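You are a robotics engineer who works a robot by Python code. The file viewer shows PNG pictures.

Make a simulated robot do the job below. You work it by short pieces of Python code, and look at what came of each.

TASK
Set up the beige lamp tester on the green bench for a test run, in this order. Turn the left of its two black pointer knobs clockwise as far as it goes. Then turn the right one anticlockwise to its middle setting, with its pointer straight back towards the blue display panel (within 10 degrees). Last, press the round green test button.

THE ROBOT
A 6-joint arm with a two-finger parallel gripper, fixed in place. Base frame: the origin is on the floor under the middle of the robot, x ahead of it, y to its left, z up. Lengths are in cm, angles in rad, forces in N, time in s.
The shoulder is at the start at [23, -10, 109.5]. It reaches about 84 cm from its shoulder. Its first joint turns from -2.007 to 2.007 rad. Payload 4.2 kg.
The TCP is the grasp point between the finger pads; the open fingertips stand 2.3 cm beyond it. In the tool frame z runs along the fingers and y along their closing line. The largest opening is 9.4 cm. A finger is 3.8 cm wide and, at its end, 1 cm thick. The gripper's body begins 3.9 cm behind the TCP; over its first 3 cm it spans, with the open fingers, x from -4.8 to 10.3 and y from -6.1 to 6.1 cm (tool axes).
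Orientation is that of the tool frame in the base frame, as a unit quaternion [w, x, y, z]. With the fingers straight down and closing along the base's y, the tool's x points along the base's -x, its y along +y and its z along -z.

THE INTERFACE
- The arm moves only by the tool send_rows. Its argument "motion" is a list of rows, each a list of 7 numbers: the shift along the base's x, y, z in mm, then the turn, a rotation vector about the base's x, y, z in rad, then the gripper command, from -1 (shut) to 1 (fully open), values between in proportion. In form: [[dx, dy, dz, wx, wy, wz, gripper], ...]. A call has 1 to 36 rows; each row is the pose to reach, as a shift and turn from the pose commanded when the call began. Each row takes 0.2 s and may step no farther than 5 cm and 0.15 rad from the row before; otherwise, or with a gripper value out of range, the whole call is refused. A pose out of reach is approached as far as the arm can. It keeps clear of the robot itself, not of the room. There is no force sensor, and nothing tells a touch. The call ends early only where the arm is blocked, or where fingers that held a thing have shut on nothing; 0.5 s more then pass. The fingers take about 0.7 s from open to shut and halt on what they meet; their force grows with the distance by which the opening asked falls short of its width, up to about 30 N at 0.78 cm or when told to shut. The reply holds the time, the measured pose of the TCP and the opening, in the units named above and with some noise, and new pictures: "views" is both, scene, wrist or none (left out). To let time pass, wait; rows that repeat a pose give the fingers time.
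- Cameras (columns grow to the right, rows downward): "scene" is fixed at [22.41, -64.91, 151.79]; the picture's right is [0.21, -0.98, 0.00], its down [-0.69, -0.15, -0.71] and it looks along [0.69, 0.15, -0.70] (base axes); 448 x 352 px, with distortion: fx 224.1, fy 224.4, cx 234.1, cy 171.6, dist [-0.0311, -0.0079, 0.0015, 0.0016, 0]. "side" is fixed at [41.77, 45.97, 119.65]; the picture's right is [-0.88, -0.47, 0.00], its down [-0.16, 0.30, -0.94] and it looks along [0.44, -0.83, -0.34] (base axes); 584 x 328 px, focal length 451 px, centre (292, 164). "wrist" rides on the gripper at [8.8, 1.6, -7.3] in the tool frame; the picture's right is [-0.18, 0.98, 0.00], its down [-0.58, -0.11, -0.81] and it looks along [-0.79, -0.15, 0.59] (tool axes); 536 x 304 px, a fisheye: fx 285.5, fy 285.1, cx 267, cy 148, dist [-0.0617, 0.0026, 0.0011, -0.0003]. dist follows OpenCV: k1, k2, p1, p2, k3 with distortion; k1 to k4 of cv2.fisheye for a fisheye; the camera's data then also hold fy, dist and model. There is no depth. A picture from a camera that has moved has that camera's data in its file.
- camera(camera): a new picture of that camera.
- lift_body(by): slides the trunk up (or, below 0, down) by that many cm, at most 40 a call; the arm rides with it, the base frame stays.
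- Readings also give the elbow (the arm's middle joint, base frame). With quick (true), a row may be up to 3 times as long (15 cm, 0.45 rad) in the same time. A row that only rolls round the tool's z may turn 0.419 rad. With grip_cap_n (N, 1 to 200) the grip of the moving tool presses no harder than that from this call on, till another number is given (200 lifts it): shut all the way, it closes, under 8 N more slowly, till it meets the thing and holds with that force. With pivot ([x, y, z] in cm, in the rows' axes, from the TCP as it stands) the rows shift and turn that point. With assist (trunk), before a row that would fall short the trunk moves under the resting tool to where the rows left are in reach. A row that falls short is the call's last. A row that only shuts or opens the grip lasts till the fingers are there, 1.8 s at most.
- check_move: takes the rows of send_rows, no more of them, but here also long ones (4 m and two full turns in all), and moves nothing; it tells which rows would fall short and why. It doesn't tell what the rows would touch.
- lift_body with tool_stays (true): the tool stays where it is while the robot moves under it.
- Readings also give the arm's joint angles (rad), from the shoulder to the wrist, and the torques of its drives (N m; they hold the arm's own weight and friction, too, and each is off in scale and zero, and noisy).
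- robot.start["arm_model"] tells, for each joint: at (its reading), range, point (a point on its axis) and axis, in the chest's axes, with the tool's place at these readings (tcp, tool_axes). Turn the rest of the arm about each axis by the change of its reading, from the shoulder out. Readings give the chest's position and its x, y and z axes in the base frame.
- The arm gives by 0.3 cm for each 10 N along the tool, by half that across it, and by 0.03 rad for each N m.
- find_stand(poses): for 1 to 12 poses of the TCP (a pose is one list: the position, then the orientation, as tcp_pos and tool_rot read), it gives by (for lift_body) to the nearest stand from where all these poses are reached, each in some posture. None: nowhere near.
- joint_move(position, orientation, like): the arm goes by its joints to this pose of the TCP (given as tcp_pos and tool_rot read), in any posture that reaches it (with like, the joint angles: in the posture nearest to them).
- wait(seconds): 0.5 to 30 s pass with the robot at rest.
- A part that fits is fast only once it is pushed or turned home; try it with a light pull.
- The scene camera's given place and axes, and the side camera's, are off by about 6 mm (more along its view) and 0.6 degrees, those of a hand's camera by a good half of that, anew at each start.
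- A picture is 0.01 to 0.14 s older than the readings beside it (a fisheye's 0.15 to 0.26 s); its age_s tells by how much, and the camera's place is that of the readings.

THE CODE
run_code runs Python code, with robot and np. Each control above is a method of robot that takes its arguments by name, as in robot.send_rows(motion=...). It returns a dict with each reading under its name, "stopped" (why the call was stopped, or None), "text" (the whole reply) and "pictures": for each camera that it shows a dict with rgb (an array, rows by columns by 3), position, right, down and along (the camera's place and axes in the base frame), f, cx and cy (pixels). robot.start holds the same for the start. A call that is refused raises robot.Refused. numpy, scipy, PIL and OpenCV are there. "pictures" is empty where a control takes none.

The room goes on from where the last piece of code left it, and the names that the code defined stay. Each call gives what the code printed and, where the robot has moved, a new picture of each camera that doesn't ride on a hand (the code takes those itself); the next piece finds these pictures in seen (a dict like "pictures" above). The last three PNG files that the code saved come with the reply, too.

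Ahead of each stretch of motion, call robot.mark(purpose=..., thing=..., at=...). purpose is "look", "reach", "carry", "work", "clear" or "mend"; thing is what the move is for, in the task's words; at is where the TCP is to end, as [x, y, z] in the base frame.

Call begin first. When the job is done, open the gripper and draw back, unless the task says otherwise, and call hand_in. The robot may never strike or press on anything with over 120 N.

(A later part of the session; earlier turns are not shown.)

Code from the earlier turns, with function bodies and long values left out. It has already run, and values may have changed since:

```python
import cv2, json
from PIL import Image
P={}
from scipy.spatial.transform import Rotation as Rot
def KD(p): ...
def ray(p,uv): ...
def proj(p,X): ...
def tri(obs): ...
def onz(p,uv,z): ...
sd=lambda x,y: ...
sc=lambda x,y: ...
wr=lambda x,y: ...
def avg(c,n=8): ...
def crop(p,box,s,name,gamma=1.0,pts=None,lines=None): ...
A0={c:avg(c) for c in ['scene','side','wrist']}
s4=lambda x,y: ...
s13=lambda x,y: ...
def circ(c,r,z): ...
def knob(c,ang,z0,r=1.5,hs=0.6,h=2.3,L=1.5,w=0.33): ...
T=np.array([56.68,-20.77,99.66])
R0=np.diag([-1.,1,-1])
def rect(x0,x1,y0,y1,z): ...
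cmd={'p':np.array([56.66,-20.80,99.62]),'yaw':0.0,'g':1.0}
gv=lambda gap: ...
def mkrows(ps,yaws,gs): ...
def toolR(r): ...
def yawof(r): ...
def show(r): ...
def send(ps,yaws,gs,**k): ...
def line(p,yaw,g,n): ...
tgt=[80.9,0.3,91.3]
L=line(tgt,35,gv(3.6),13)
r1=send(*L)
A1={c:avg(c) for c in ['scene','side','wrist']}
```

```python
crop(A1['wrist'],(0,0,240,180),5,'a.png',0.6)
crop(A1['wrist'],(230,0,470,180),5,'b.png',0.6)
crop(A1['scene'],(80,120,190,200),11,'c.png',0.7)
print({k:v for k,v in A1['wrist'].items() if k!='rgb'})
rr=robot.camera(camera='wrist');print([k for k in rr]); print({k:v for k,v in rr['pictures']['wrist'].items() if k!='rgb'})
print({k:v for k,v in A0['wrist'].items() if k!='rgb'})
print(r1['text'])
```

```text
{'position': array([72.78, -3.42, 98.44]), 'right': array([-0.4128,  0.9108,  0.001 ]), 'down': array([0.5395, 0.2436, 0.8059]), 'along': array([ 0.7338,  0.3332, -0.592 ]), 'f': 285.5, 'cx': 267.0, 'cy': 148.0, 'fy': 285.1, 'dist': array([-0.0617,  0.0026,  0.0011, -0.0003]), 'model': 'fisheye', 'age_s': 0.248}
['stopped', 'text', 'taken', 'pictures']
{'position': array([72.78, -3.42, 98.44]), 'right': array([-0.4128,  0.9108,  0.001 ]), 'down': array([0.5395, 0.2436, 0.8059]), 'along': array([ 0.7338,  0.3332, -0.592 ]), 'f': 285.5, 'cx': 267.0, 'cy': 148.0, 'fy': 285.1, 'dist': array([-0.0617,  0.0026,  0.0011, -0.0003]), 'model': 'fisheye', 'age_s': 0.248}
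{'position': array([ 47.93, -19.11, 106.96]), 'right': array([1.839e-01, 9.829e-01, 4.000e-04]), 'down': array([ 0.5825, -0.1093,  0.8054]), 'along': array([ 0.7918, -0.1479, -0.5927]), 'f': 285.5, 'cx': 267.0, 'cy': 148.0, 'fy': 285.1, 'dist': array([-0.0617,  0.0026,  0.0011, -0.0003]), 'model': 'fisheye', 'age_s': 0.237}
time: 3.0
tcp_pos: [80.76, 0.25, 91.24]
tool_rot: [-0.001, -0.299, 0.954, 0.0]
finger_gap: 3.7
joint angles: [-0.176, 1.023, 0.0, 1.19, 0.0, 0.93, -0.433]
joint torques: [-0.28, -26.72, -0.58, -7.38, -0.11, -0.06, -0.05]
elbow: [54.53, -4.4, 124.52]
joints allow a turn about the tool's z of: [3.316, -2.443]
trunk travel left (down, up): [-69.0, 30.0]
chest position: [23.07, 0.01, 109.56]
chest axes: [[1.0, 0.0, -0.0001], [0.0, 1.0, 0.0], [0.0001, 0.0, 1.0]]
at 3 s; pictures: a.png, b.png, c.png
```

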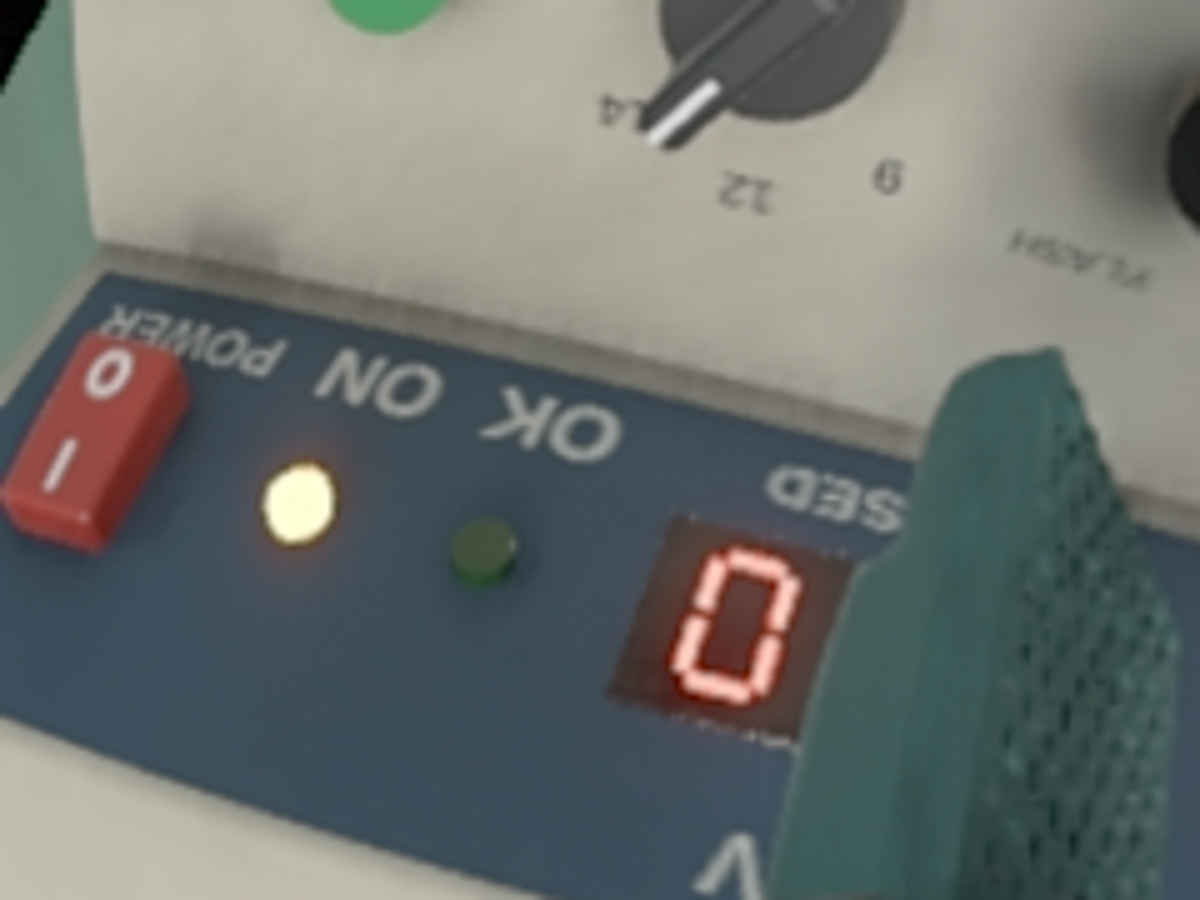

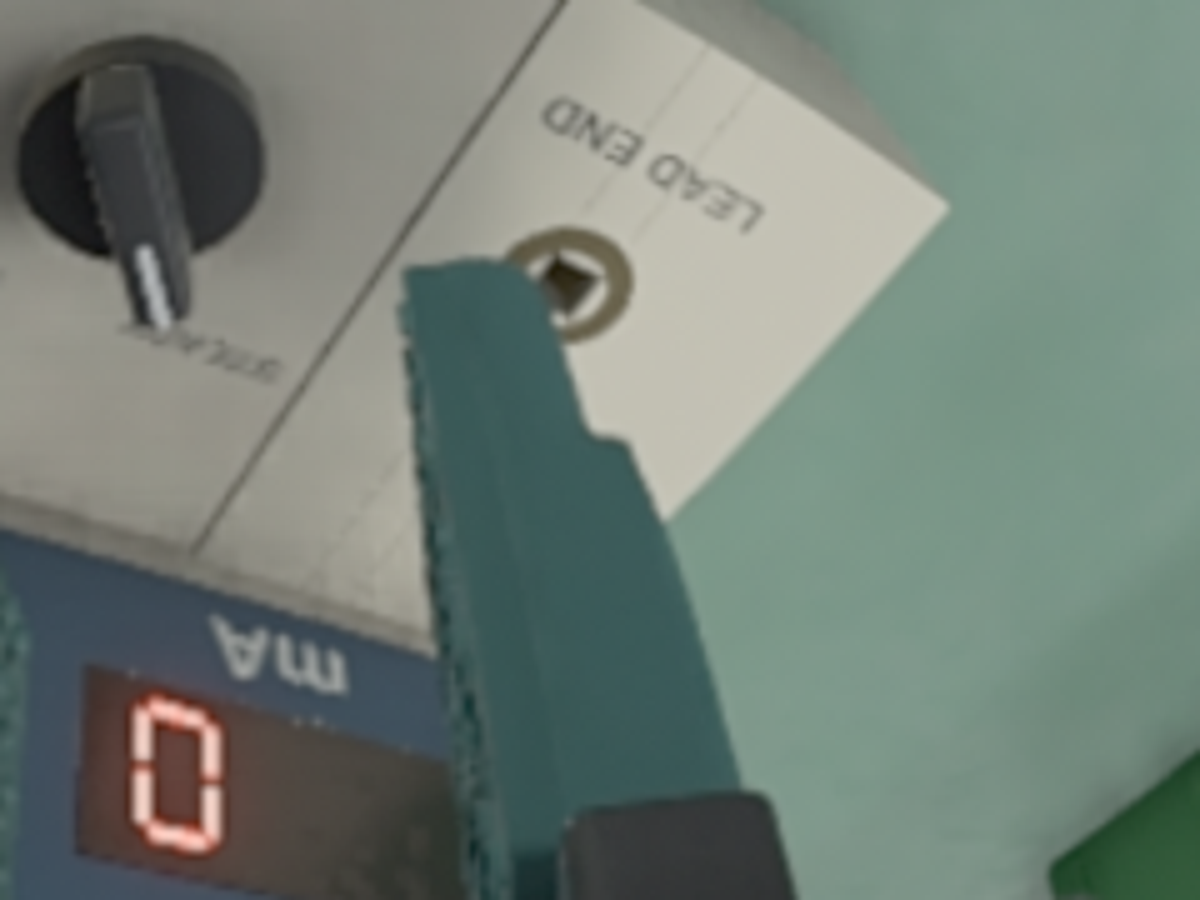

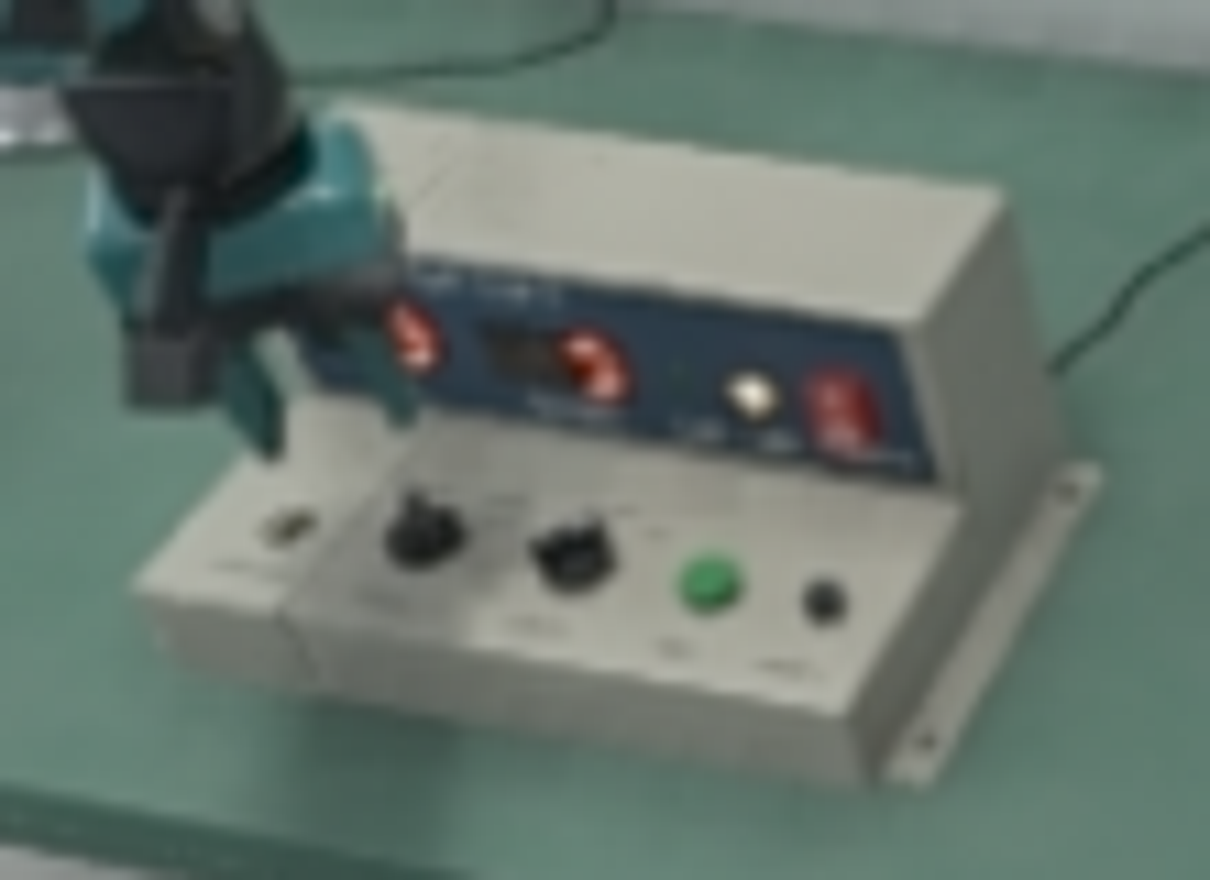

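```python
from scipy.optimize import least_squares
def px(o,s): return lambda x,y:np.array([o[0]+x/s-.5,o[1]+y/s-.5])
S7=px((140,190),7);S4=px((40,140),4);S13=px((170,222),13);S5=px((120,100),5);SG=px((370,50),7)
C9=px((80,120),9);C11=px((80,120),11)
W2=px((0,0),2);W4=px((268,30),4);Wa=px((0,0),5);Wb=px((230,0),5)
views={'side':(A0['side'],0),'scene':(A0['scene'],1),'w0':(A0['wrist'],2),'w1':(A1['wrist'],2)}
def camR(p): return np.stack([p['right'],p['down'],p['along']],1)
# camera in tool frame from start
T0=np.array([56.67,-20.79,99.63]);Rtc=R0.T@camR(A0['wrist']);ptc=R0.T@(A0['wrist']['position']-T0)
def toolpose(p):
    R=camR(p)@Rtc.T;return p['position']-R@ptc,R
print(ptc,toolpose(A1['wrist']), toolR(r1).T@(A1['wrist']['position']-r1['tcp_pos']))
def tp(v,x): t,R=toolpose(views[v][0]);return t+R@np.array(x)
def corr(p,d):
    R=camR(p);q=dict(p);q['position']=p['position']+R@d[:3];R2=R@Rot.from_rotvec(d[3:]).as_matrix()
    q['right'],q['down'],q['along']=R2.T;return q
obs={'green':[('side',S13(1007,135)),('scene',C11(711,577)),('w0',W4(336,447))],
'black':[('side',S7(857,213)),('scene',C11(824,596)),('w0',W4(199,462))],
'FR':[('side',S7(1062,247)),('scene',C11(846,714)),('w0',W4(106,366))],
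'BR':[('side',S7(690,157)),('scene',C11(959,503)),('w0',W4(135,555)),('w1',Wa(98,242))],
'FL':[('side',S7(257,945)),('scene',C11(130,586)),('w0',W4(881,293)),('w1',Wb(950,207))],
'jack':[('side',S7(236,745)),('scene',C11(290,526)),('w0',W4(771,375)),('w1',Wb(567,285))],
'led':[('side',S7(511,114)),('scene',C11(752,394)),('w0',W4(352,630)),('w1',Wa(299,504))],
'ok':[('side',S7(429,163)),('w0',W4(431,621)),('w1',Wa(483,553))],
'n9':[('side',S13(494,420)),('w1',Wa(888,177))],'n12':[('side',S13(536,331)),('w1',Wa(747,192))],
'dig2':[('side',S7(320,228)),('w1',Wa(736,626)),('scene',C11(596,368))],'dig1':[('side',S7(49,392)),('w1',Wb(177,775))],
'Ltip':[('side',S13(260,500)),('w1',Wb(162,326))],'Lin':[('side',S13(362,495)),('w1',Wb(143,246))],
'Rtip':[('side',S13(705,180)),('w1',Wa(653,141))],'Rin':[('side',S13(735,220)),('w1',Wa(716,85))],
'seamB':[('side',S7(105,605)),('w1',Wb(194,552))],
}
obs.pop('seamB')
known=[('w0',tp('w0',[1.9,-4.69,2.3]),W2(301,167),1.5),('w0',tp('w0',[-1.9,-4.69,2.3]),W2(365,270),1.5),('w0',tp('w0',[1.9,4.69,2.3]),W4(458,72),1.5),('w0',tp('w0',[-1.9,4.69,2.3]),W4(430,322),1.5),
('w1',tp('w1',[1.9,-1.85,2.3]),Wa(1058,346),1.5),('w1',tp('w1',[-1.9,-1.85,2.3]),Wa(1178,630),1.5),('w1',tp('w1',[1.9,1.85,2.3]),Wb(405,268),1.5),
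('side',tp('w0',[-1.9,5.5,2.3]),SG(107,836),.8),('side',tp('w0',[1.9,5.5,2.3]),SG(288,866),.8),('side',tp('w0',[1.9,-4.7,2.3]),SG(398,728),.8),
('side',tp('w1',[-1.9,2.65,2.3]),S5(333,700),.8),('side',tp('w1',[1.9,2.65,2.3]),S5(470,692),.8)]
deck=['FR','BR','FL','jack','n9','n12']
def bundle():
    names=list(obs)
    x0=np.concatenate([np.zeros(18),[81.5]]+[tri([(views[v][0],uv) for v,uv in obs[n]])[0] for n in names])
    def res(x,pr=False):
        cs={v:corr(p,x[6*i:6*i+6]) for v,(p,i) in views.items()};out=[]
        for i,s in enumerate([1,1,.55]): out+=list(x[6*i:6*i+3]/(np.array([.35,.35,.6])*s))+list(x[6*i+3:6*i+6]/(.007*s))
        for j,n in enumerate(names):
            X=x[19+3*j:22+3*j];e=[proj(cs[v],X)[0]-uv for v,uv in obs[n]]
            out+=list(np.ravel(e)/.5)
            if n in deck: out.append((X[2]-x[18])/.04)
            if pr: print(n,X.round(2),np.round(e,1).tolist())
        for v,X,uv,s in known:
            e=proj(cs[v],X)[0]-uv;out+=list(e/s)
            if pr: print(v,e.round(1))
        return np.array(out)
    s=least_squares(res,x0,loss='soft_l1',f_scale=2);res(s.x,True)
    cov=np.linalg.inv(s.jac.T@s.jac);print(s.x[:18].reshape(3,6).round(3),'deck',s.x[18],np.sqrt(np.diag(cov))[18:22])
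    return s.x,{n:s.x[19+3*j:22+3*j] for j,n in enumerate(names)}
X,PT=bundle()
for a,b in [('Ltip','Lin'),('Rtip','Rin'),('FL','FR')]: d=PT[a]-PT[b];print(a,np.degrees(np.arctan2(d[1],d[0])))
```

```text
[ 8.74  1.68 -7.33] (array([80.90852776,  0.22029499, 91.11724548]), array([[-8.1936767e-01, -5.7323749e-01,  5.7508000e-04],
       [-5.7322088e-01,  8.1931956e-01,  9.2788000e-04],
       [-8.7505000e-04,  4.5483000e-04, -9.9995066e-01]])) [ 8.66091552  1.54554899 -7.18255669]
green [ 82.07 -12.96  81.86] [[0.1, 0.3], [-0.1, 0.2], [-0.0, 0.3]]
black [ 82.04 -18.06  81.92] [[0.3, 0.6], [0.2, 0.2], [0.1, 0.6]]
FR [ 77.3  -20.89  80.91] [[0.3, -0.0], [-0.1, -0.1], [0.1, 0.3]]
BR [ 89.45 -20.79  80.9 ] [[0.1, -0.2], [1.1, -0.2], [1.1, 0.0], [-0.4, -0.1]]
FL [77.2  11.09 80.92] [[-0.1, 0.1], [-0.3, 0.2], [-0.3, 0.3], [0.1, -0.1]]
jack [81.7   6.66 80.93] [[0.1, 0.3], [-0.4, 0.3], [-0.2, -0.1], [-0.1, 0.1]]
led [ 89.12 -12.41  85.72] [[-0.2, -0.0], [0.3, -0.2], [0.3, -0.2], [-0.2, -0.1]]
ok [89.1  -9.09 85.73] [[-0.1, -0.0], [0.2, -0.5], [-0.2, 0.1]]
n9 [84.71 -4.89 80.93] [[-0.2, 0.1], [-0.0, -0.1]]
n12 [85.59 -6.91 80.93] [[-0.2, 0.2], [-0.1, -0.1]]
dig2 [89.19 -5.08 85.73] [[-0.2, -0.3], [0.0, -0.2], [-0.1, -0.2]]
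dig1 [89.12  3.77 85.72] [[-0.1, -0.1], [0.0, -0.1]]
Ltip [83.34  0.97 83.35] [[-0.1, -0.1], [0.0, -0.1]]
Lin [82.34  0.27 83.3 ] [[0.1, 0.1], [-0.0, 0.1]]
Rtip [83.33 -7.73 83.44] [[-0.3, -0.2], [-0.0, -0.1]]
Rin [82.33 -7.04 83.44] [[-0.2, -0.1], [-0.0, -0.1]]
w0 [ 2.1 -1.8]
w0 [2.7 0.6]
w0 [-4.  -0.1]
w0 [-3.6  2.5]
w1 [ 1.8 -1.1]
w1 [2.2 2.3]
w1 [-3.7  0. ]
side [ 0.1 -0.3]
side [-0.3 -0.3]
side [-0.1  0. ]
side [ 1.8 -0.5]
side [ 1.4 -0.4]
[[ 3.330e-01 -4.250e-01 -1.091e+00  1.000e-03 -0.000e+00 -1.000e-03]
 [ 4.290e-01  8.600e-02 -4.430e-01 -4.000e-03  1.100e-02 -5.000e-03]
 [-1.130e-01 -2.520e-01  8.790e-01 -4.000e-03  3.000e-03  1.000e-03]] deck 80.92007008822998 [0.09784178 0.1312297  0.0901035  0.1250714 ]
Ltip 34.660264769092876
Rtip -34.661428169499615
FL 90.17403883642719
at 3 s; pictures: none, as the robot has not moved
```

```python
ptc=np.array([8.77,1.64,-7.31])
TP={'w0':(np.array([56.67,-20.78,99.63]),toolpose(A0['wrist'])[1]),'w1':(np.array([80.86,0.26,91.2]),toolpose(A1['wrist'])[1])}
for v in ['w0','w1']:
    p=dict(views[v][0]);p['position']=TP[v][0]+TP[v][1]@ptc;views[v]=(p,2)
# view,pose,tool point,uv,sigma,kind
known=[('w0','w0',[1.9,-4.69,2.3],W2(301,167),1.2,0),('w0','w0',[-1.9,-4.69,2.3],W2(365,270),1.2,0),('w0','w0',[1.9,4.69,2.3],W4(458,72),1.2,0),('w0','w0',[-1.9,4.69,2.3],W4(430,322),1.2,0),
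('w1','w1',[1.9,-1.85,2.3],Wa(1058,346),1.2,0),('w1','w1',[-1.9,-1.85,2.3],Wa(1178,630),1.2,0),('w1','w1',[1.9,1.85,2.3],Wb(405,268),1.2,0),
('side','w0',[-1.9,5.5,2.3],SG(107,836),.8,1),('side','w0',[1.9,5.5,2.3],SG(288,866),.8,1),('side','w0',[1.9,-4.7,2.3],SG(398,728),.8,0),
('side','w1',[-1.9,2.65,2.3],S5(333,700),.8,1),('side','w1',[1.9,2.65,2.3],S5(470,692),.8,1)]
def bundle(pr=True):
    names=list(obs);poses=list(TP);n0=22+3*len(poses)
    x0=np.concatenate([np.zeros(18),[81.2],np.zeros(n0-19)]+[tri([(views[v][0],uv) for v,uv in obs[n]])[0] for n in names])
    def cams(x):
        cs={v:corr(p,x[6*i:6*i+6]) for v,(p,i) in views.items()}
        for k,v in enumerate(poses): cs[v]['position']=cs[v]['position']+x[22+3*k:25+3*k]
        return cs
    def res(x,pr=False):
        cs=cams(x);out=[]
        for i,s in enumerate([1,1,.55]): out+=list(x[6*i:6*i+3]/(np.array([.35,.35,.6])*s))+list(x[6*i+3:6*i+6]/(.007*s))
        out+=list(x[19:22]/np.array([.3,.2,.05]))+list(x[22:n0]/.05)
        for j,n in enumerate(names):
            X=x[n0+3*j:n0+3+3*j];e=[proj(cs[v],X)[0]-uv for v,uv in obs[n]]
            out+=list(np.ravel(e)/.4)
            if n in deck: out.append((X[2]-x[18])/.04)
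            if pr: print(n,X.round(2),np.round(e,1).tolist())
        for v,po,X,uv,s,kind in known:
            X=np.array(X,float);X[1]+=np.sign(X[1])*x[19+kind];X[0]+=np.sign(X[0])*x[21];k=poses.index(po)
            e=proj(cs[v],TP[po][0]+x[22+3*k:25+3*k]+TP[po][1]@X)[0]-uv;out+=list(e/s)
            if pr: print(v,e.round(1),end='; ')
        return np.array(out)
    s=least_squares(res,x0,loss='soft_l1',f_scale=2);res(s.x,pr)
    cov=np.linalg.inv(s.jac.T@s.jac);print('\n',s.x[:18].reshape(3,6).round(3),'deck',s.x[18],s.x[19:n0].round(2),np.sqrt(np.diag(cov))[[18,n0,n0+1]])
    return s.x,{n:s.x[n0+3*j:n0+3+3*j] for j,n in enumerate(names)},cams(s.x)
np.set_printoptions(suppress=True)
X,PT,CS=bundle()
def fitcirc(p,uvs,z):
    Q=np.array([onz(p,uv,z) for uv in uvs])[:,:2]
    s=least_squares(lambda c:np.linalg.norm(Q-c[:2],axis=1)-c[2],[*Q.mean(0),1.5]);return s.x.round(2)
print('L skirt',fitcirc(CS['w1'],[Wb(19,165),Wb(35,215),Wb(65,245),Wb(100,260),Wb(200,250),Wb(240,215),Wb(264,155)],X[18]+.6))
print('R skirt',fitcirc(CS['w1'],[Wa(660,20),Wa(672,62),Wa(740,115),Wa(785,121),Wa(840,103),Wa(880,65),Wa(900,20)],X[18]+.6))
```

```text
green [ 81.89 -12.98  82.12] [[0.1, 0.3], [-0.1, 0.1], [-0.0, 0.3]]
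black [ 81.86 -18.08  82.18] [[0.3, 0.6], [0.1, 0.1], [0.1, 0.6]]
FR [ 77.15 -20.89  81.16] [[0.3, -0.0], [-0.2, -0.1], [0.1, 0.3]]
BR [ 89.23 -20.86  81.17] [[0.1, -0.1], [1.1, -0.1], [0.8, -0.0], [-0.2, -0.0]]
FL [77.05 11.   81.19] [[0.0, 0.1], [-0.3, 0.2], [-0.3, 0.2], [0.0, 0.0]]
jack [81.52  6.57 81.2 ] [[0.1, 0.3], [-0.3, 0.3], [-0.2, -0.1], [-0.1, 0.2]]
led [ 88.88 -12.48  86.  ] [[-0.1, -0.2], [0.3, -0.2], [0.2, -0.2], [-0.0, -0.1]]
ok [88.88 -9.16 86.  ] [[-0.1, -0.2], [0.0, -0.5], [-0.0, 0.1]]
n9 [84.52 -4.98 81.19] [[-0.1, 0.0], [-0.0, -0.1]]
n12 [85.39 -6.99 81.19] [[-0.1, 0.2], [-0.1, -0.0]]
dig2 [89.   -5.17 85.98] [[-0.3, -0.4], [0.0, -0.2], [0.0, -0.2]]
dig1 [88.92  3.67 85.97] [[-0.2, -0.4], [0.0, -0.2]]
Ltip [83.17  0.89 83.58] [[-0.1, -0.1], [0.0, -0.1]]
Lin [82.17  0.2  83.53] [[0.2, 0.1], [-0.0, 0.1]]
Rtip [83.16 -7.83 83.64] [[-0.2, -0.1], [-0.0, -0.1]]
Rin [82.16 -7.14 83.64] [[-0.1, -0.0], [-0.0, -0.0]]
w0 [ 1.  -0.9]; w0 [ 0.8 -0.4]; w0 [-1.1  0.1]; w0 [-0.8  0.7]; w1 [-1.2  0. ]; w1 [-0.9  1.4]; w1 [ 1.2 -0.1]; side [-0.2 -0.1]; side [-0.7 -0.2]; side [-0.5 -0.1]; side [1.3 0.1]; side [0.7 0.2]; 
 [[ 0.206 -0.211 -0.777  0.006  0.003  0.   ]
 [ 0.462  0.062 -0.654 -0.003  0.01  -0.005]
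 [-0.066 -0.147  0.657 -0.004  0.001  0.002]] deck 81.182409572925 [ 0.2  -0.06 -0.02  0.03  0.05  0.02 -0.02 -0.04 -0.03] [0.11197595 0.12387545 0.08416733]
L skirt [82.1   0.07  1.58]
R skirt [82.04 -7.05  1.67]
at 3 s; pictures: none, as the robot has not moved
```

```python
robot.mark(purpose='reach',thing='left black pointer knob',at=[81.9,0.0,84.75])
n=6;t=np.arange(1,n+1)/n;sm=lambda t:3*np.clip(t,0,1)**2-2*np.clip(t,0,1)**3
p0=cmd['p'].copy();p1=np.array([81.93,0.02,84.78])
ps=[np.array([*(p0[:2]+(p1-p0)[:2]*sm(a*1.5)),p0[2]+(p1-p0)[2]*sm(a)]) for a in t]
r2=send(ps,[35]*n,[cmd['g']]*n)
A2={c:avg(c) for c in ['side','wrist']}
w2=corr(A2['wrist'],X[12:18])
print(toolpose(A2['wrist'])[0])
KL=knob((81.9,0.0),35,81.2,r=1.6,hs=.8,h=2.4,L=1.58,w=.38)
crop(w2,(140,40,400,240),5,'a.png',0.6,lines=KL)
crop(CS['side'],(150,200,260,300),10,'b.png',0.6,lines=KL)
crop(w2,(140,40,400,240),5,'c.png',0.5)
```

```text
t 4.6 stop None tcp [81.92, 0.01, 84.86] yaw 34.80 z-axis [ 0.  0. -1.] gap 3.7 
  q [-0.169, 1.175, 0.0, 1.094, 0.0, 0.873, -0.44] tau [0.13, -27.3, -0.72, -7.28, -0.03, -0.08, -0.13]
[82.116716    0.07968939 84.72286259]
at 5 s; pictures: scene, side, a.png, b.png, c.png
```

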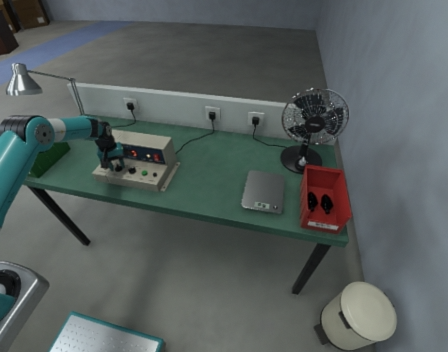

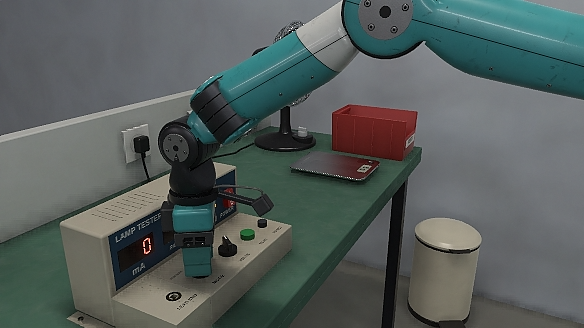

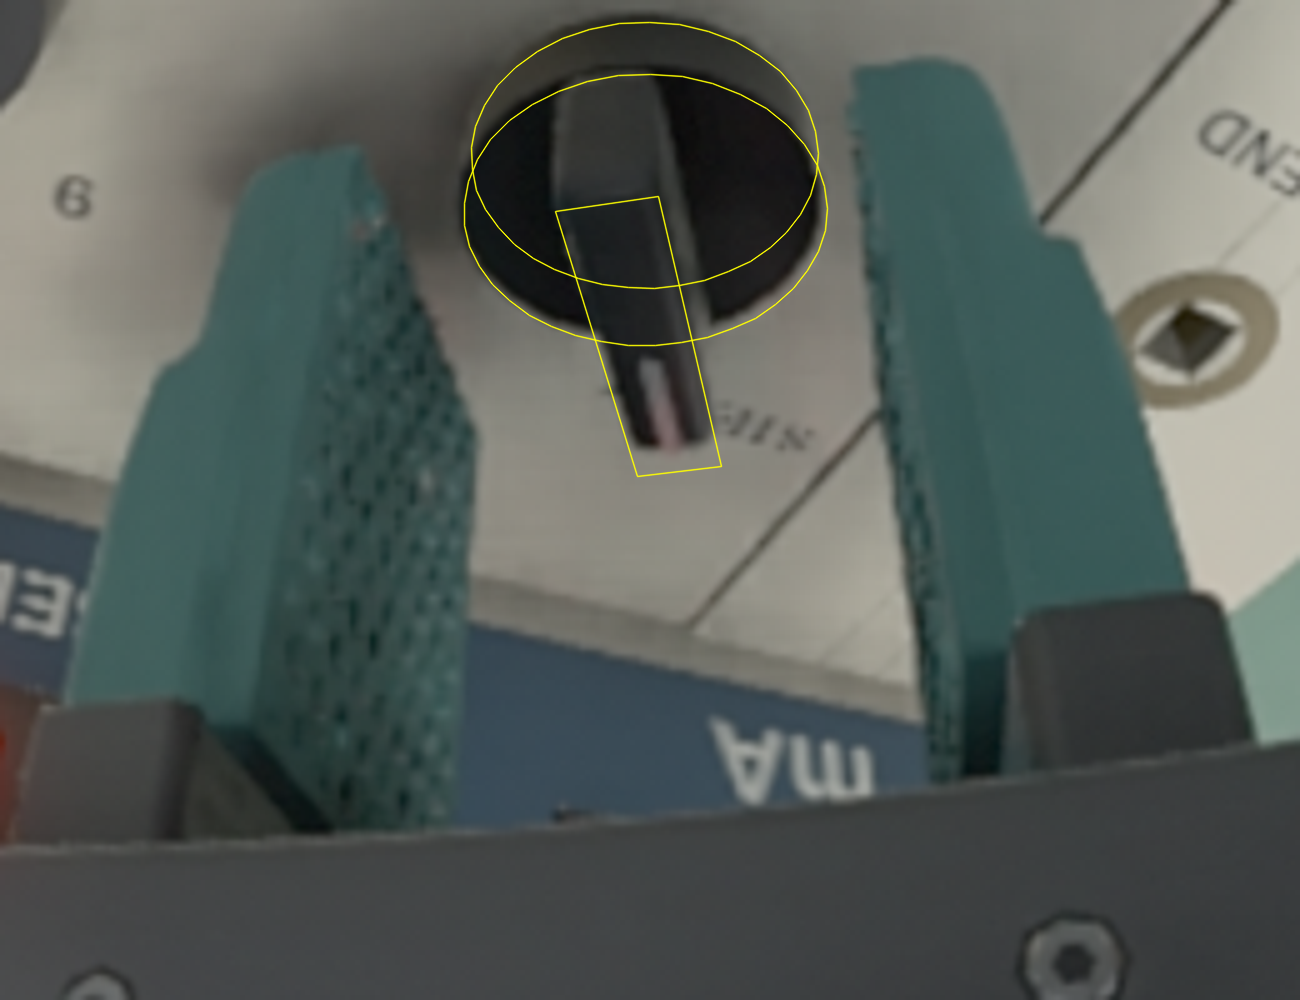

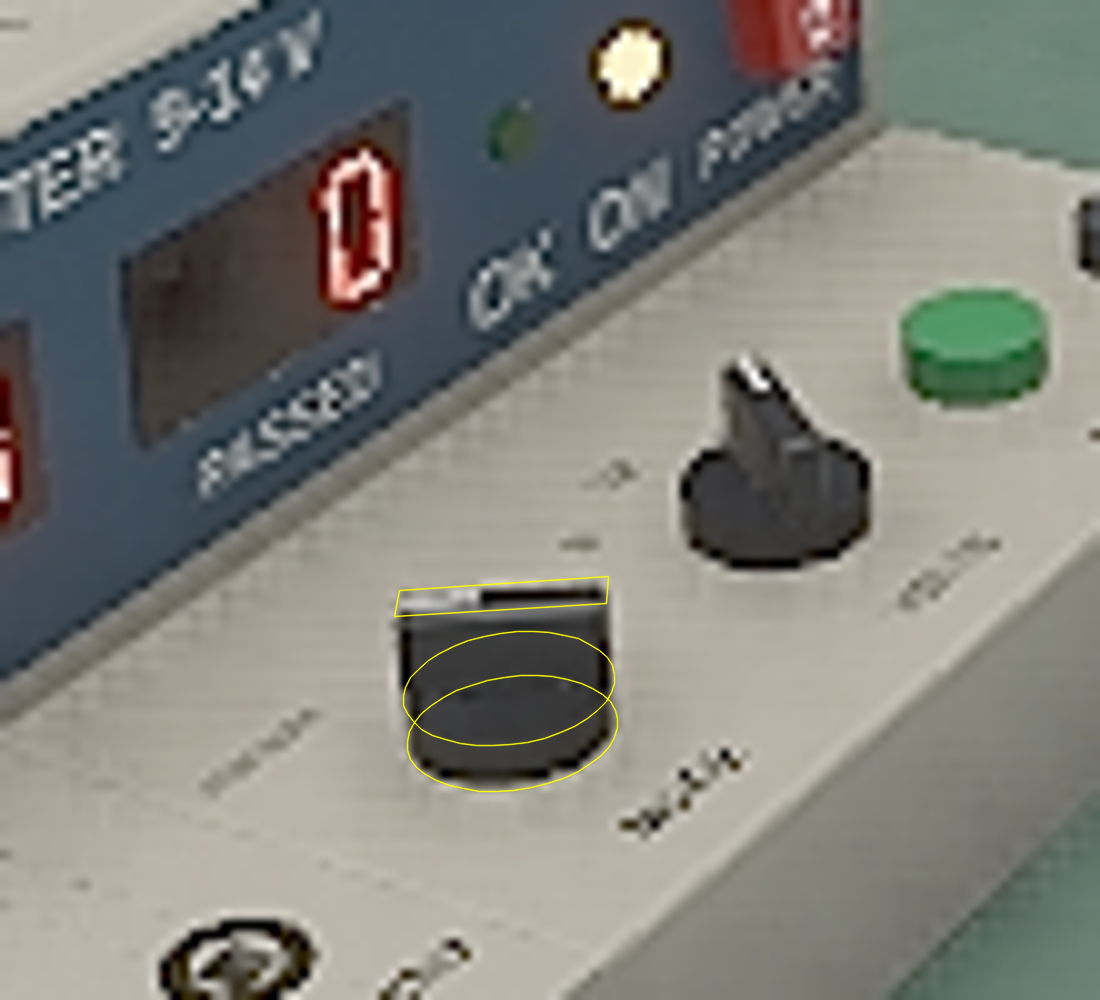

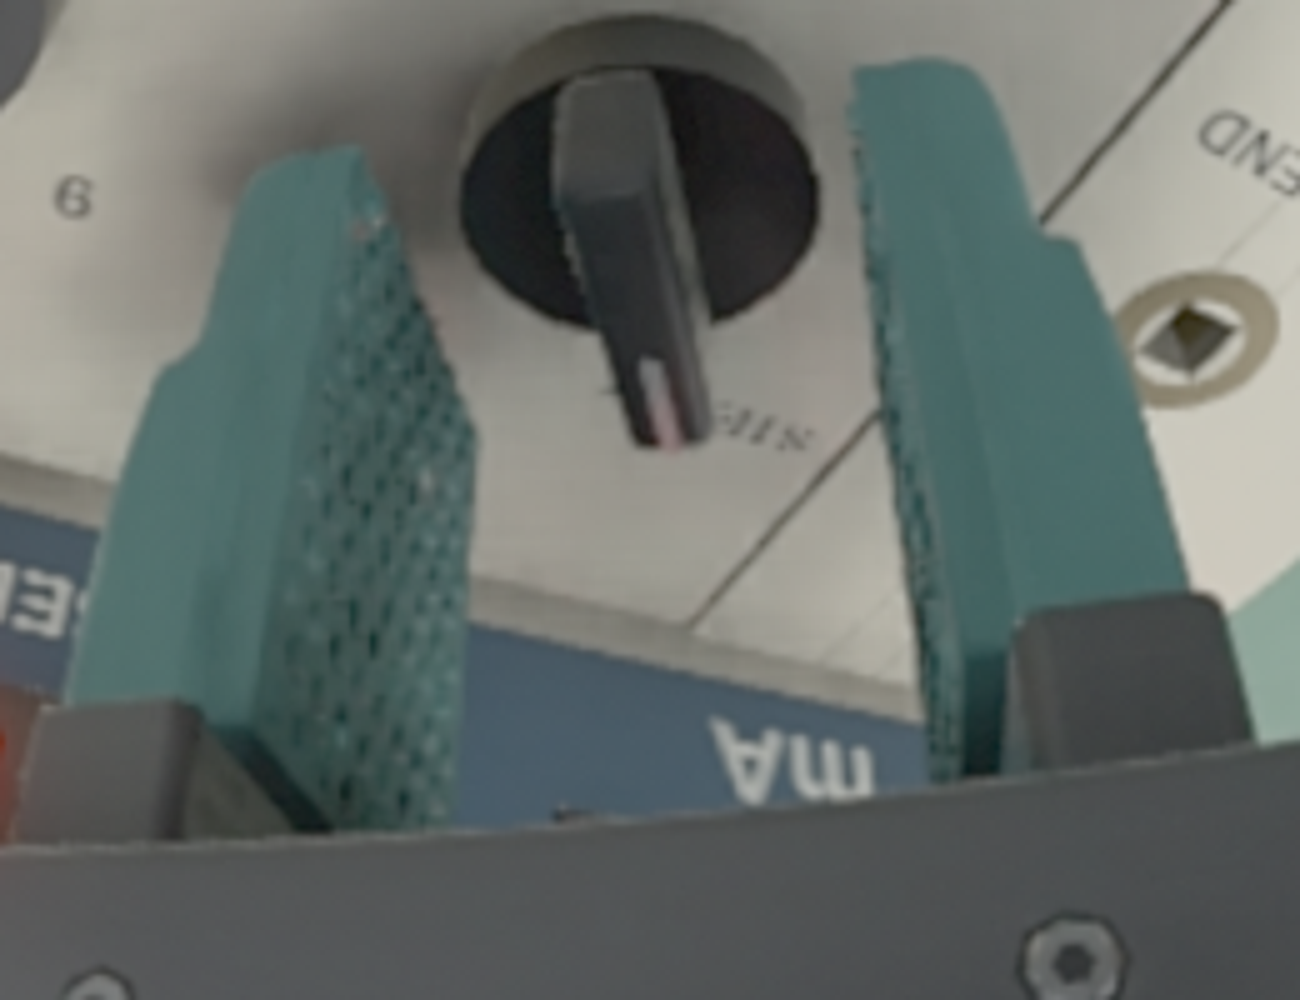

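```python
Wc=px((140,40),5)
TP['w2']=(np.array([81.98,0.03,84.8]),toolpose(A2['wrist'])[1])
p=dict(A2['wrist']);p['position']=TP['w2'][0]+TP['w2'][1]@ptc;views['w2']=(p,2)
obs['n9'].append(('w2',Wc(73,198)));obs['jack'].append(('w2',Wc(1190,340)));obs['Ltip'].append(('w2',Wc(672,450)));obs['Lin'].append(('w2',Wc(650,359)))
obs['Lback']=[('w2',Wc(604,198)),('w1',Wb(112,124))]
X,PT,CS=bundle()
for h in [.6,.7,.8]:
    print(h,fitcirc(CS['w2'],[Wc(461,205),Wc(490,280),Wc(570,327),Wc(730,315),Wc(795,260),Wc(819,195),Wc(780,115),Wc(700,73),Wc(520,103)],X[18]+h),fitcirc(CS['w1'],[Wb(19,165),Wb(35,215),Wb(65,245),Wb(100,260),Wb(200,250),Wb(240,215),Wb(264,155)],X[18]+h))
crop(A2['side'],(140,190,280,300),8,'a.png',0.7)
```

```text
green [ 81.82 -13.04  82.09] [[0.1, 0.3], [-0.1, 0.1], [-0.0, 0.3]]
black [ 81.79 -18.12  82.15] [[0.3, 0.6], [0.1, 0.1], [0.1, 0.6]]
FR [ 77.1  -20.93  81.12] [[0.3, 0.1], [-0.2, -0.2], [0.0, 0.2]]
BR [ 89.16 -20.92  81.12] [[0.2, -0.2], [1.1, -0.1], [0.7, 0.0], [-0.2, -0.0]]
FL [76.99 10.9  81.14] [[0.0, 0.1], [-0.2, 0.2], [-0.3, 0.1], [0.0, 0.0]]
jack [81.46  6.47 81.15] [[0.1, 0.3], [-0.3, 0.3], [-0.2, -0.2], [-0.3, 0.2], [0.2, 0.0]]
led [ 88.81 -12.53  85.94] [[-0.1, -0.2], [0.3, -0.2], [0.2, -0.1], [-0.0, -0.1]]
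ok [88.81 -9.22 85.95] [[-0.1, -0.2], [0.1, -0.5], [-0.1, 0.1]]
n9 [84.43 -5.08 81.13] [[0.0, 0.0], [-0.4, -0.4], [0.3, 0.3]]
n12 [85.32 -7.05 81.15] [[-0.1, 0.2], [-0.1, -0.0]]
dig2 [88.92 -5.24 85.93] [[-0.3, -0.4], [0.0, -0.2], [-0.0, -0.2]]
dig1 [88.84  3.59 85.92] [[-0.2, -0.3], [0.0, -0.2]]
Ltip [83.09  0.82 83.52] [[-0.1, 0.1], [0.1, -0.2], [-0.1, 0.1]]
Lin [82.07  0.14 83.54] [[0.2, -0.1], [0.3, 0.3], [-0.2, -0.2]]
Rtip [83.09 -7.89 83.6 ] [[-0.2, -0.1], [-0.0, -0.1]]
Rin [82.09 -7.19 83.61] [[-0.1, -0.0], [-0.0, -0.0]]
Lback [80.54 -0.91 83.66] [[0.0, -0.0], [-0.1, 0.0]]
w0 [ 0.9 -0.9]; w0 [ 0.8 -0.4]; w0 [-1. -0.]; w0 [-0.6  0.7]; w1 [-1.1 -0. ]; w1 [-0.8  1.4]; w1 [ 1.  -0.1]; side [-0.2 -0.2]; side [-0.7 -0.2]; side [-0.5 -0.1]; side [1.3 0.1]; side [0.7 0.2]; 
 [[ 0.222 -0.211 -0.611  0.005  0.003 -0.001]
 [ 0.438  0.075 -0.59  -0.004  0.01  -0.005]
 [-0.05  -0.132  0.697 -0.003 -0.001  0.002]] deck 81.13568632476243 [ 0.2  -0.07 -0.03  0.02  0.03  0.02 -0.09 -0.1  -0.07  0.06  0.05  0.04] [0.10495521 0.12188188 0.0798502 ]
0.6 [82.05  0.04  1.63] [82.03 -0.    1.58]
0.7 [81.97  0.    1.61] [81.97 -0.02  1.57]
0.8 [81.89 -0.03  1.59] [81.92 -0.04  1.56]
at 5 s; pictures: a.png
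```

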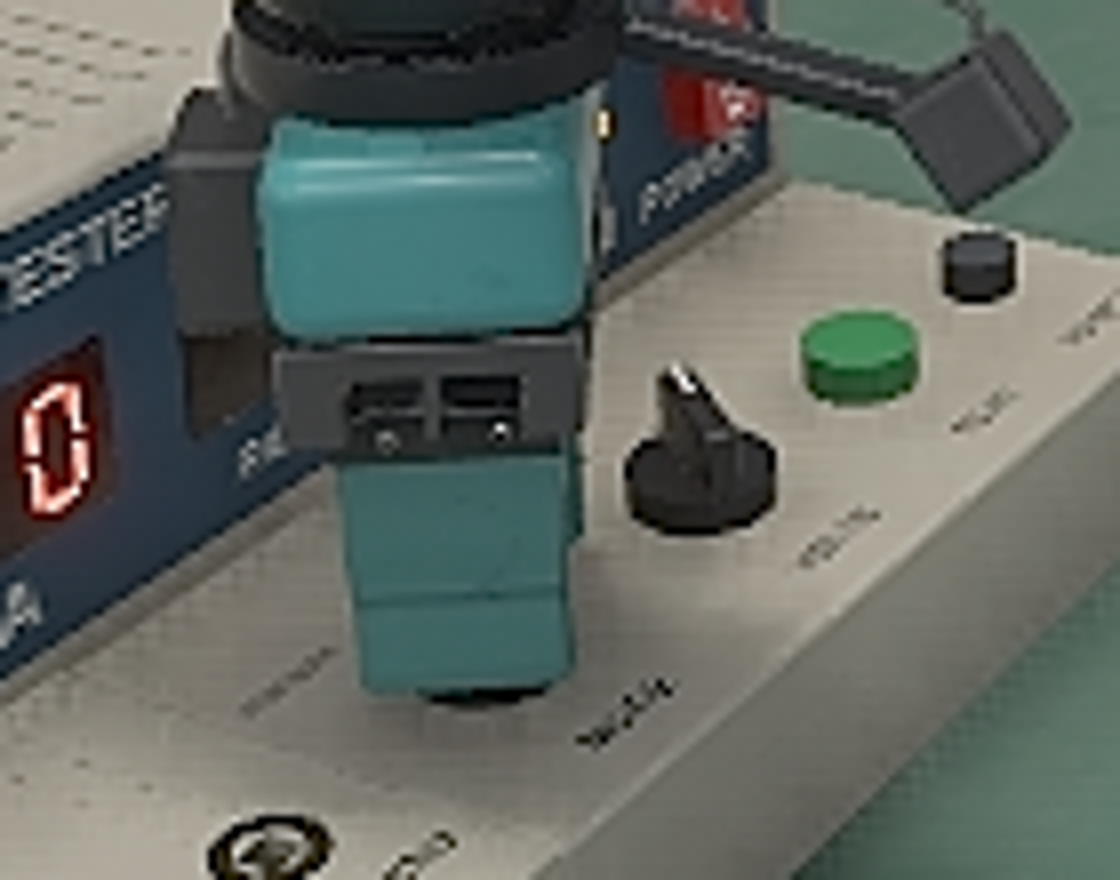

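```python
Wd=px((150,0),5)
angs={}
for n,uv in [('FLASH',Wd(330,260)),('STEADY',Wd(600,355))]:
    d=onz(CS['w1'],uv,X[18])-[81.85,-0.05,0];angs[n]=np.degrees(np.arctan2(d[1],d[0]));print(n,d[:2],angs[n])
assert -39<angs['FLASH']<-31
robot.mark(purpose='reach',thing='left black pointer knob',at=[81.9,0.0,84.75])
pL=np.array([81.88,-0.02,84.72])
r3=send([pL]*5,[35]*5,[-1]*5,grip_cap_n=12)
a=avg('wrist',3);crop(a,(140,40,400,240),4,'a.png',0.55)
assert 0.3<r3['finger_gap']<1.3
robot.mark(purpose='work',thing='left black pointer knob',at=[81.9,0.0,84.75])
r4=send(*line(pL,-35,-1,13))
a=avg('wrist',3);crop(a,(100,0,440,240),4,'b.png',0.55)
crop(avg('side',2),(140,190,280,300),6,'c.png',0.7)
```

```text
FLASH [ 3.07330989 -1.95826404] -32.504637149488865
STEADY [3.19385245 2.30640805] 35.83455015611629
t 6.2 stop None tcp [81.85, 0.12, 84.73] yaw 34.91 z-axis [ 0.  0. -1.] gap 3.1 
  q [-0.169, 1.173, 0.0, 1.101, 0.0, 0.867, -0.44] tau [-0.17, -26.92, -0.65, -7.17, 0.0, -0.09, -0.06]
Traceback (most recent call last):
  File "code11", line 11, in <module>
    assert 0.3<r3['finger_gap']<1.3
           ^^^^^^^^^^^^^^^^^^^^^^^^
AssertionError
at 6 s; pictures: scene, side, a.png
```

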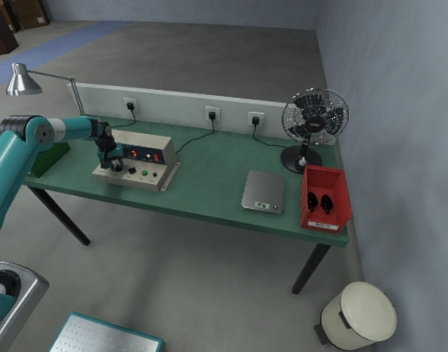

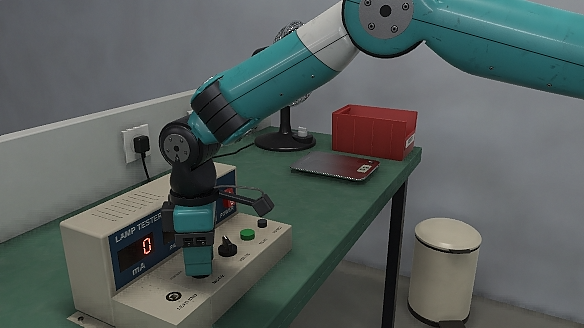

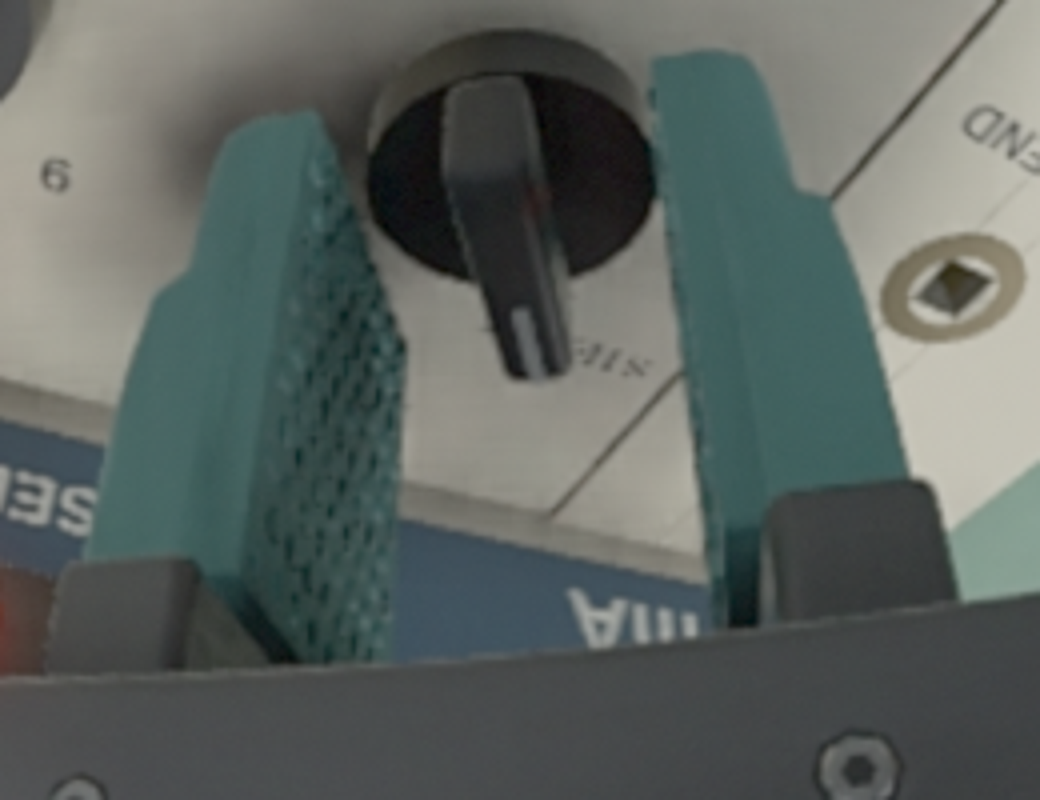

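```python
robot.mark(purpose='work',thing='left black pointer knob',at=[81.9,0.0,84.75])
r4=send(*line(pL,-35,-1,13))
A4=avg('wrist',3);crop(A4,(140,40,400,240),4,'b.png',0.55)
crop(avg('side',2),(140,190,280,300),6,'c.png',0.7)
```

```text
t 9.1 stop None tcp [81.93, -0.02, 84.79] yaw -35.02 z-axis [ 0.  0. -1.] gap 3.1 
  q [-0.168, 1.173, 0.0, 1.101, 0.0, 0.867, 0.778] tau [-0.49, -25.59, -0.57, -7.05, -0.02, -0.19, 0.0]
at 9 s; pictures: scene, side, b.png, c.png
```

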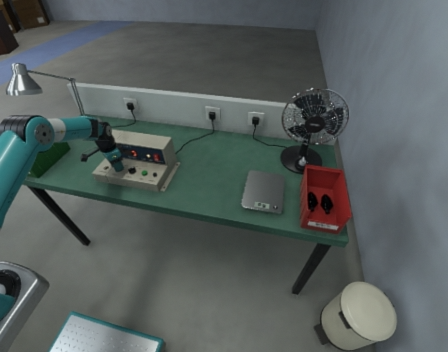

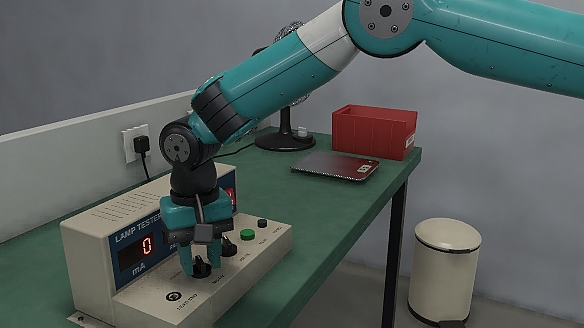

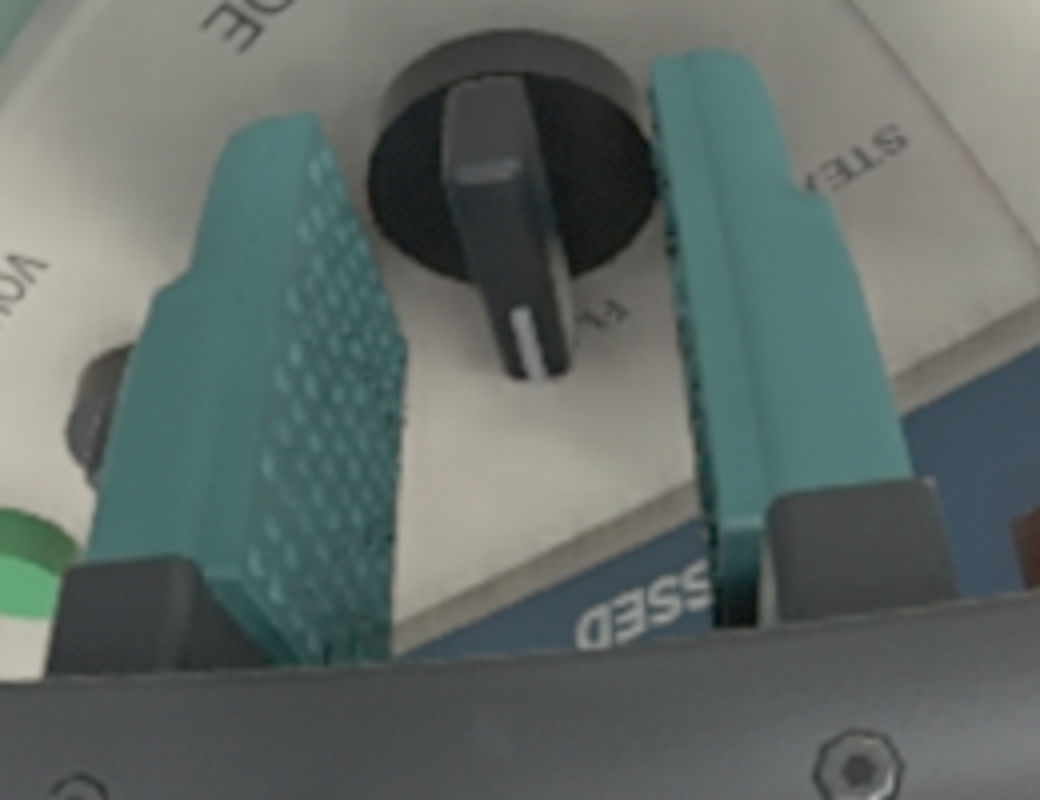

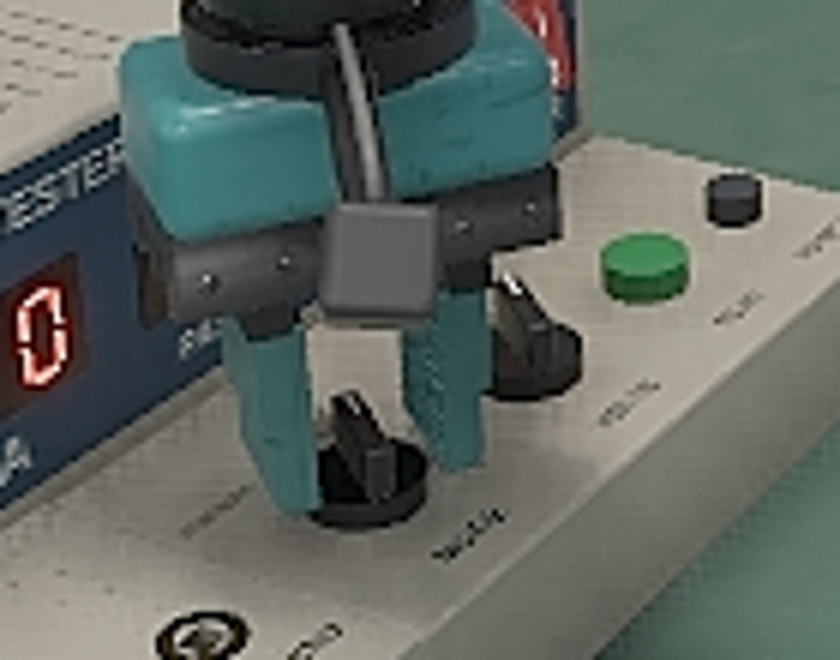

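```python
def pointer(p,c,z=83.6,dbg=None):
    # top-down rectification at the bar's top, pointer angle from the white line
    q=corr(p,X[12:18]);g=np.arange(-2.5,2.5,.01)
    xx,yy=np.meshgrid(-g,-g,indexing='ij');W=np.stack([xx.ravel()+c[0],yy.ravel()+c[1],np.full(xx.size,z)],1)
    uv=proj(q,W).reshape(*xx.shape,2).astype(np.float32)
    im=cv2.remap(np.asarray(p['rgb'],np.float32),uv[...,0],uv[...,1],cv2.INTER_CUBIC)
    return (255*(np.clip(im,0,255)/255)**.55).astype(np.uint8)
def withline(im,ang):
    im=im.copy();a=np.radians(ang)
    for o in (-45,45):
        c=np.array([250+o*np.cos(a),250-o*np.sin(a)]);d=np.array([-np.sin(a),-np.cos(a)])*230
        cv2.line(im,tuple((c-d).round().astype(int).tolist()),tuple((c+d).round().astype(int).tolist()),(255,255,0),1,cv2.LINE_AA)
    return im
r5=send(*line(pL,-41,-1,3))
A5=avg('wrist',3);crop(A5,(140,40,400,240),4,'b.png',0.55)
Image.fromarray(np.hstack([withline(pointer(A4,(81.85,-.03)),-35),withline(pointer(A5,(81.85,-.03)),-35)])).save('a.png')
```

```text
t 9.9 stop None tcp [81.93, -0.04, 84.82] yaw -40.86 z-axis [ 0.004  0.    -1.   ] gap 3.08 
  q [-0.168, 1.169, 0.0, 1.107, 0.002, 0.86, 0.88] tau [-1.66, -24.78, -0.44, -5.64, -0.27, 0.44, 0.1]
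at 10 s; pictures: scene, side, b.png, a.png
```

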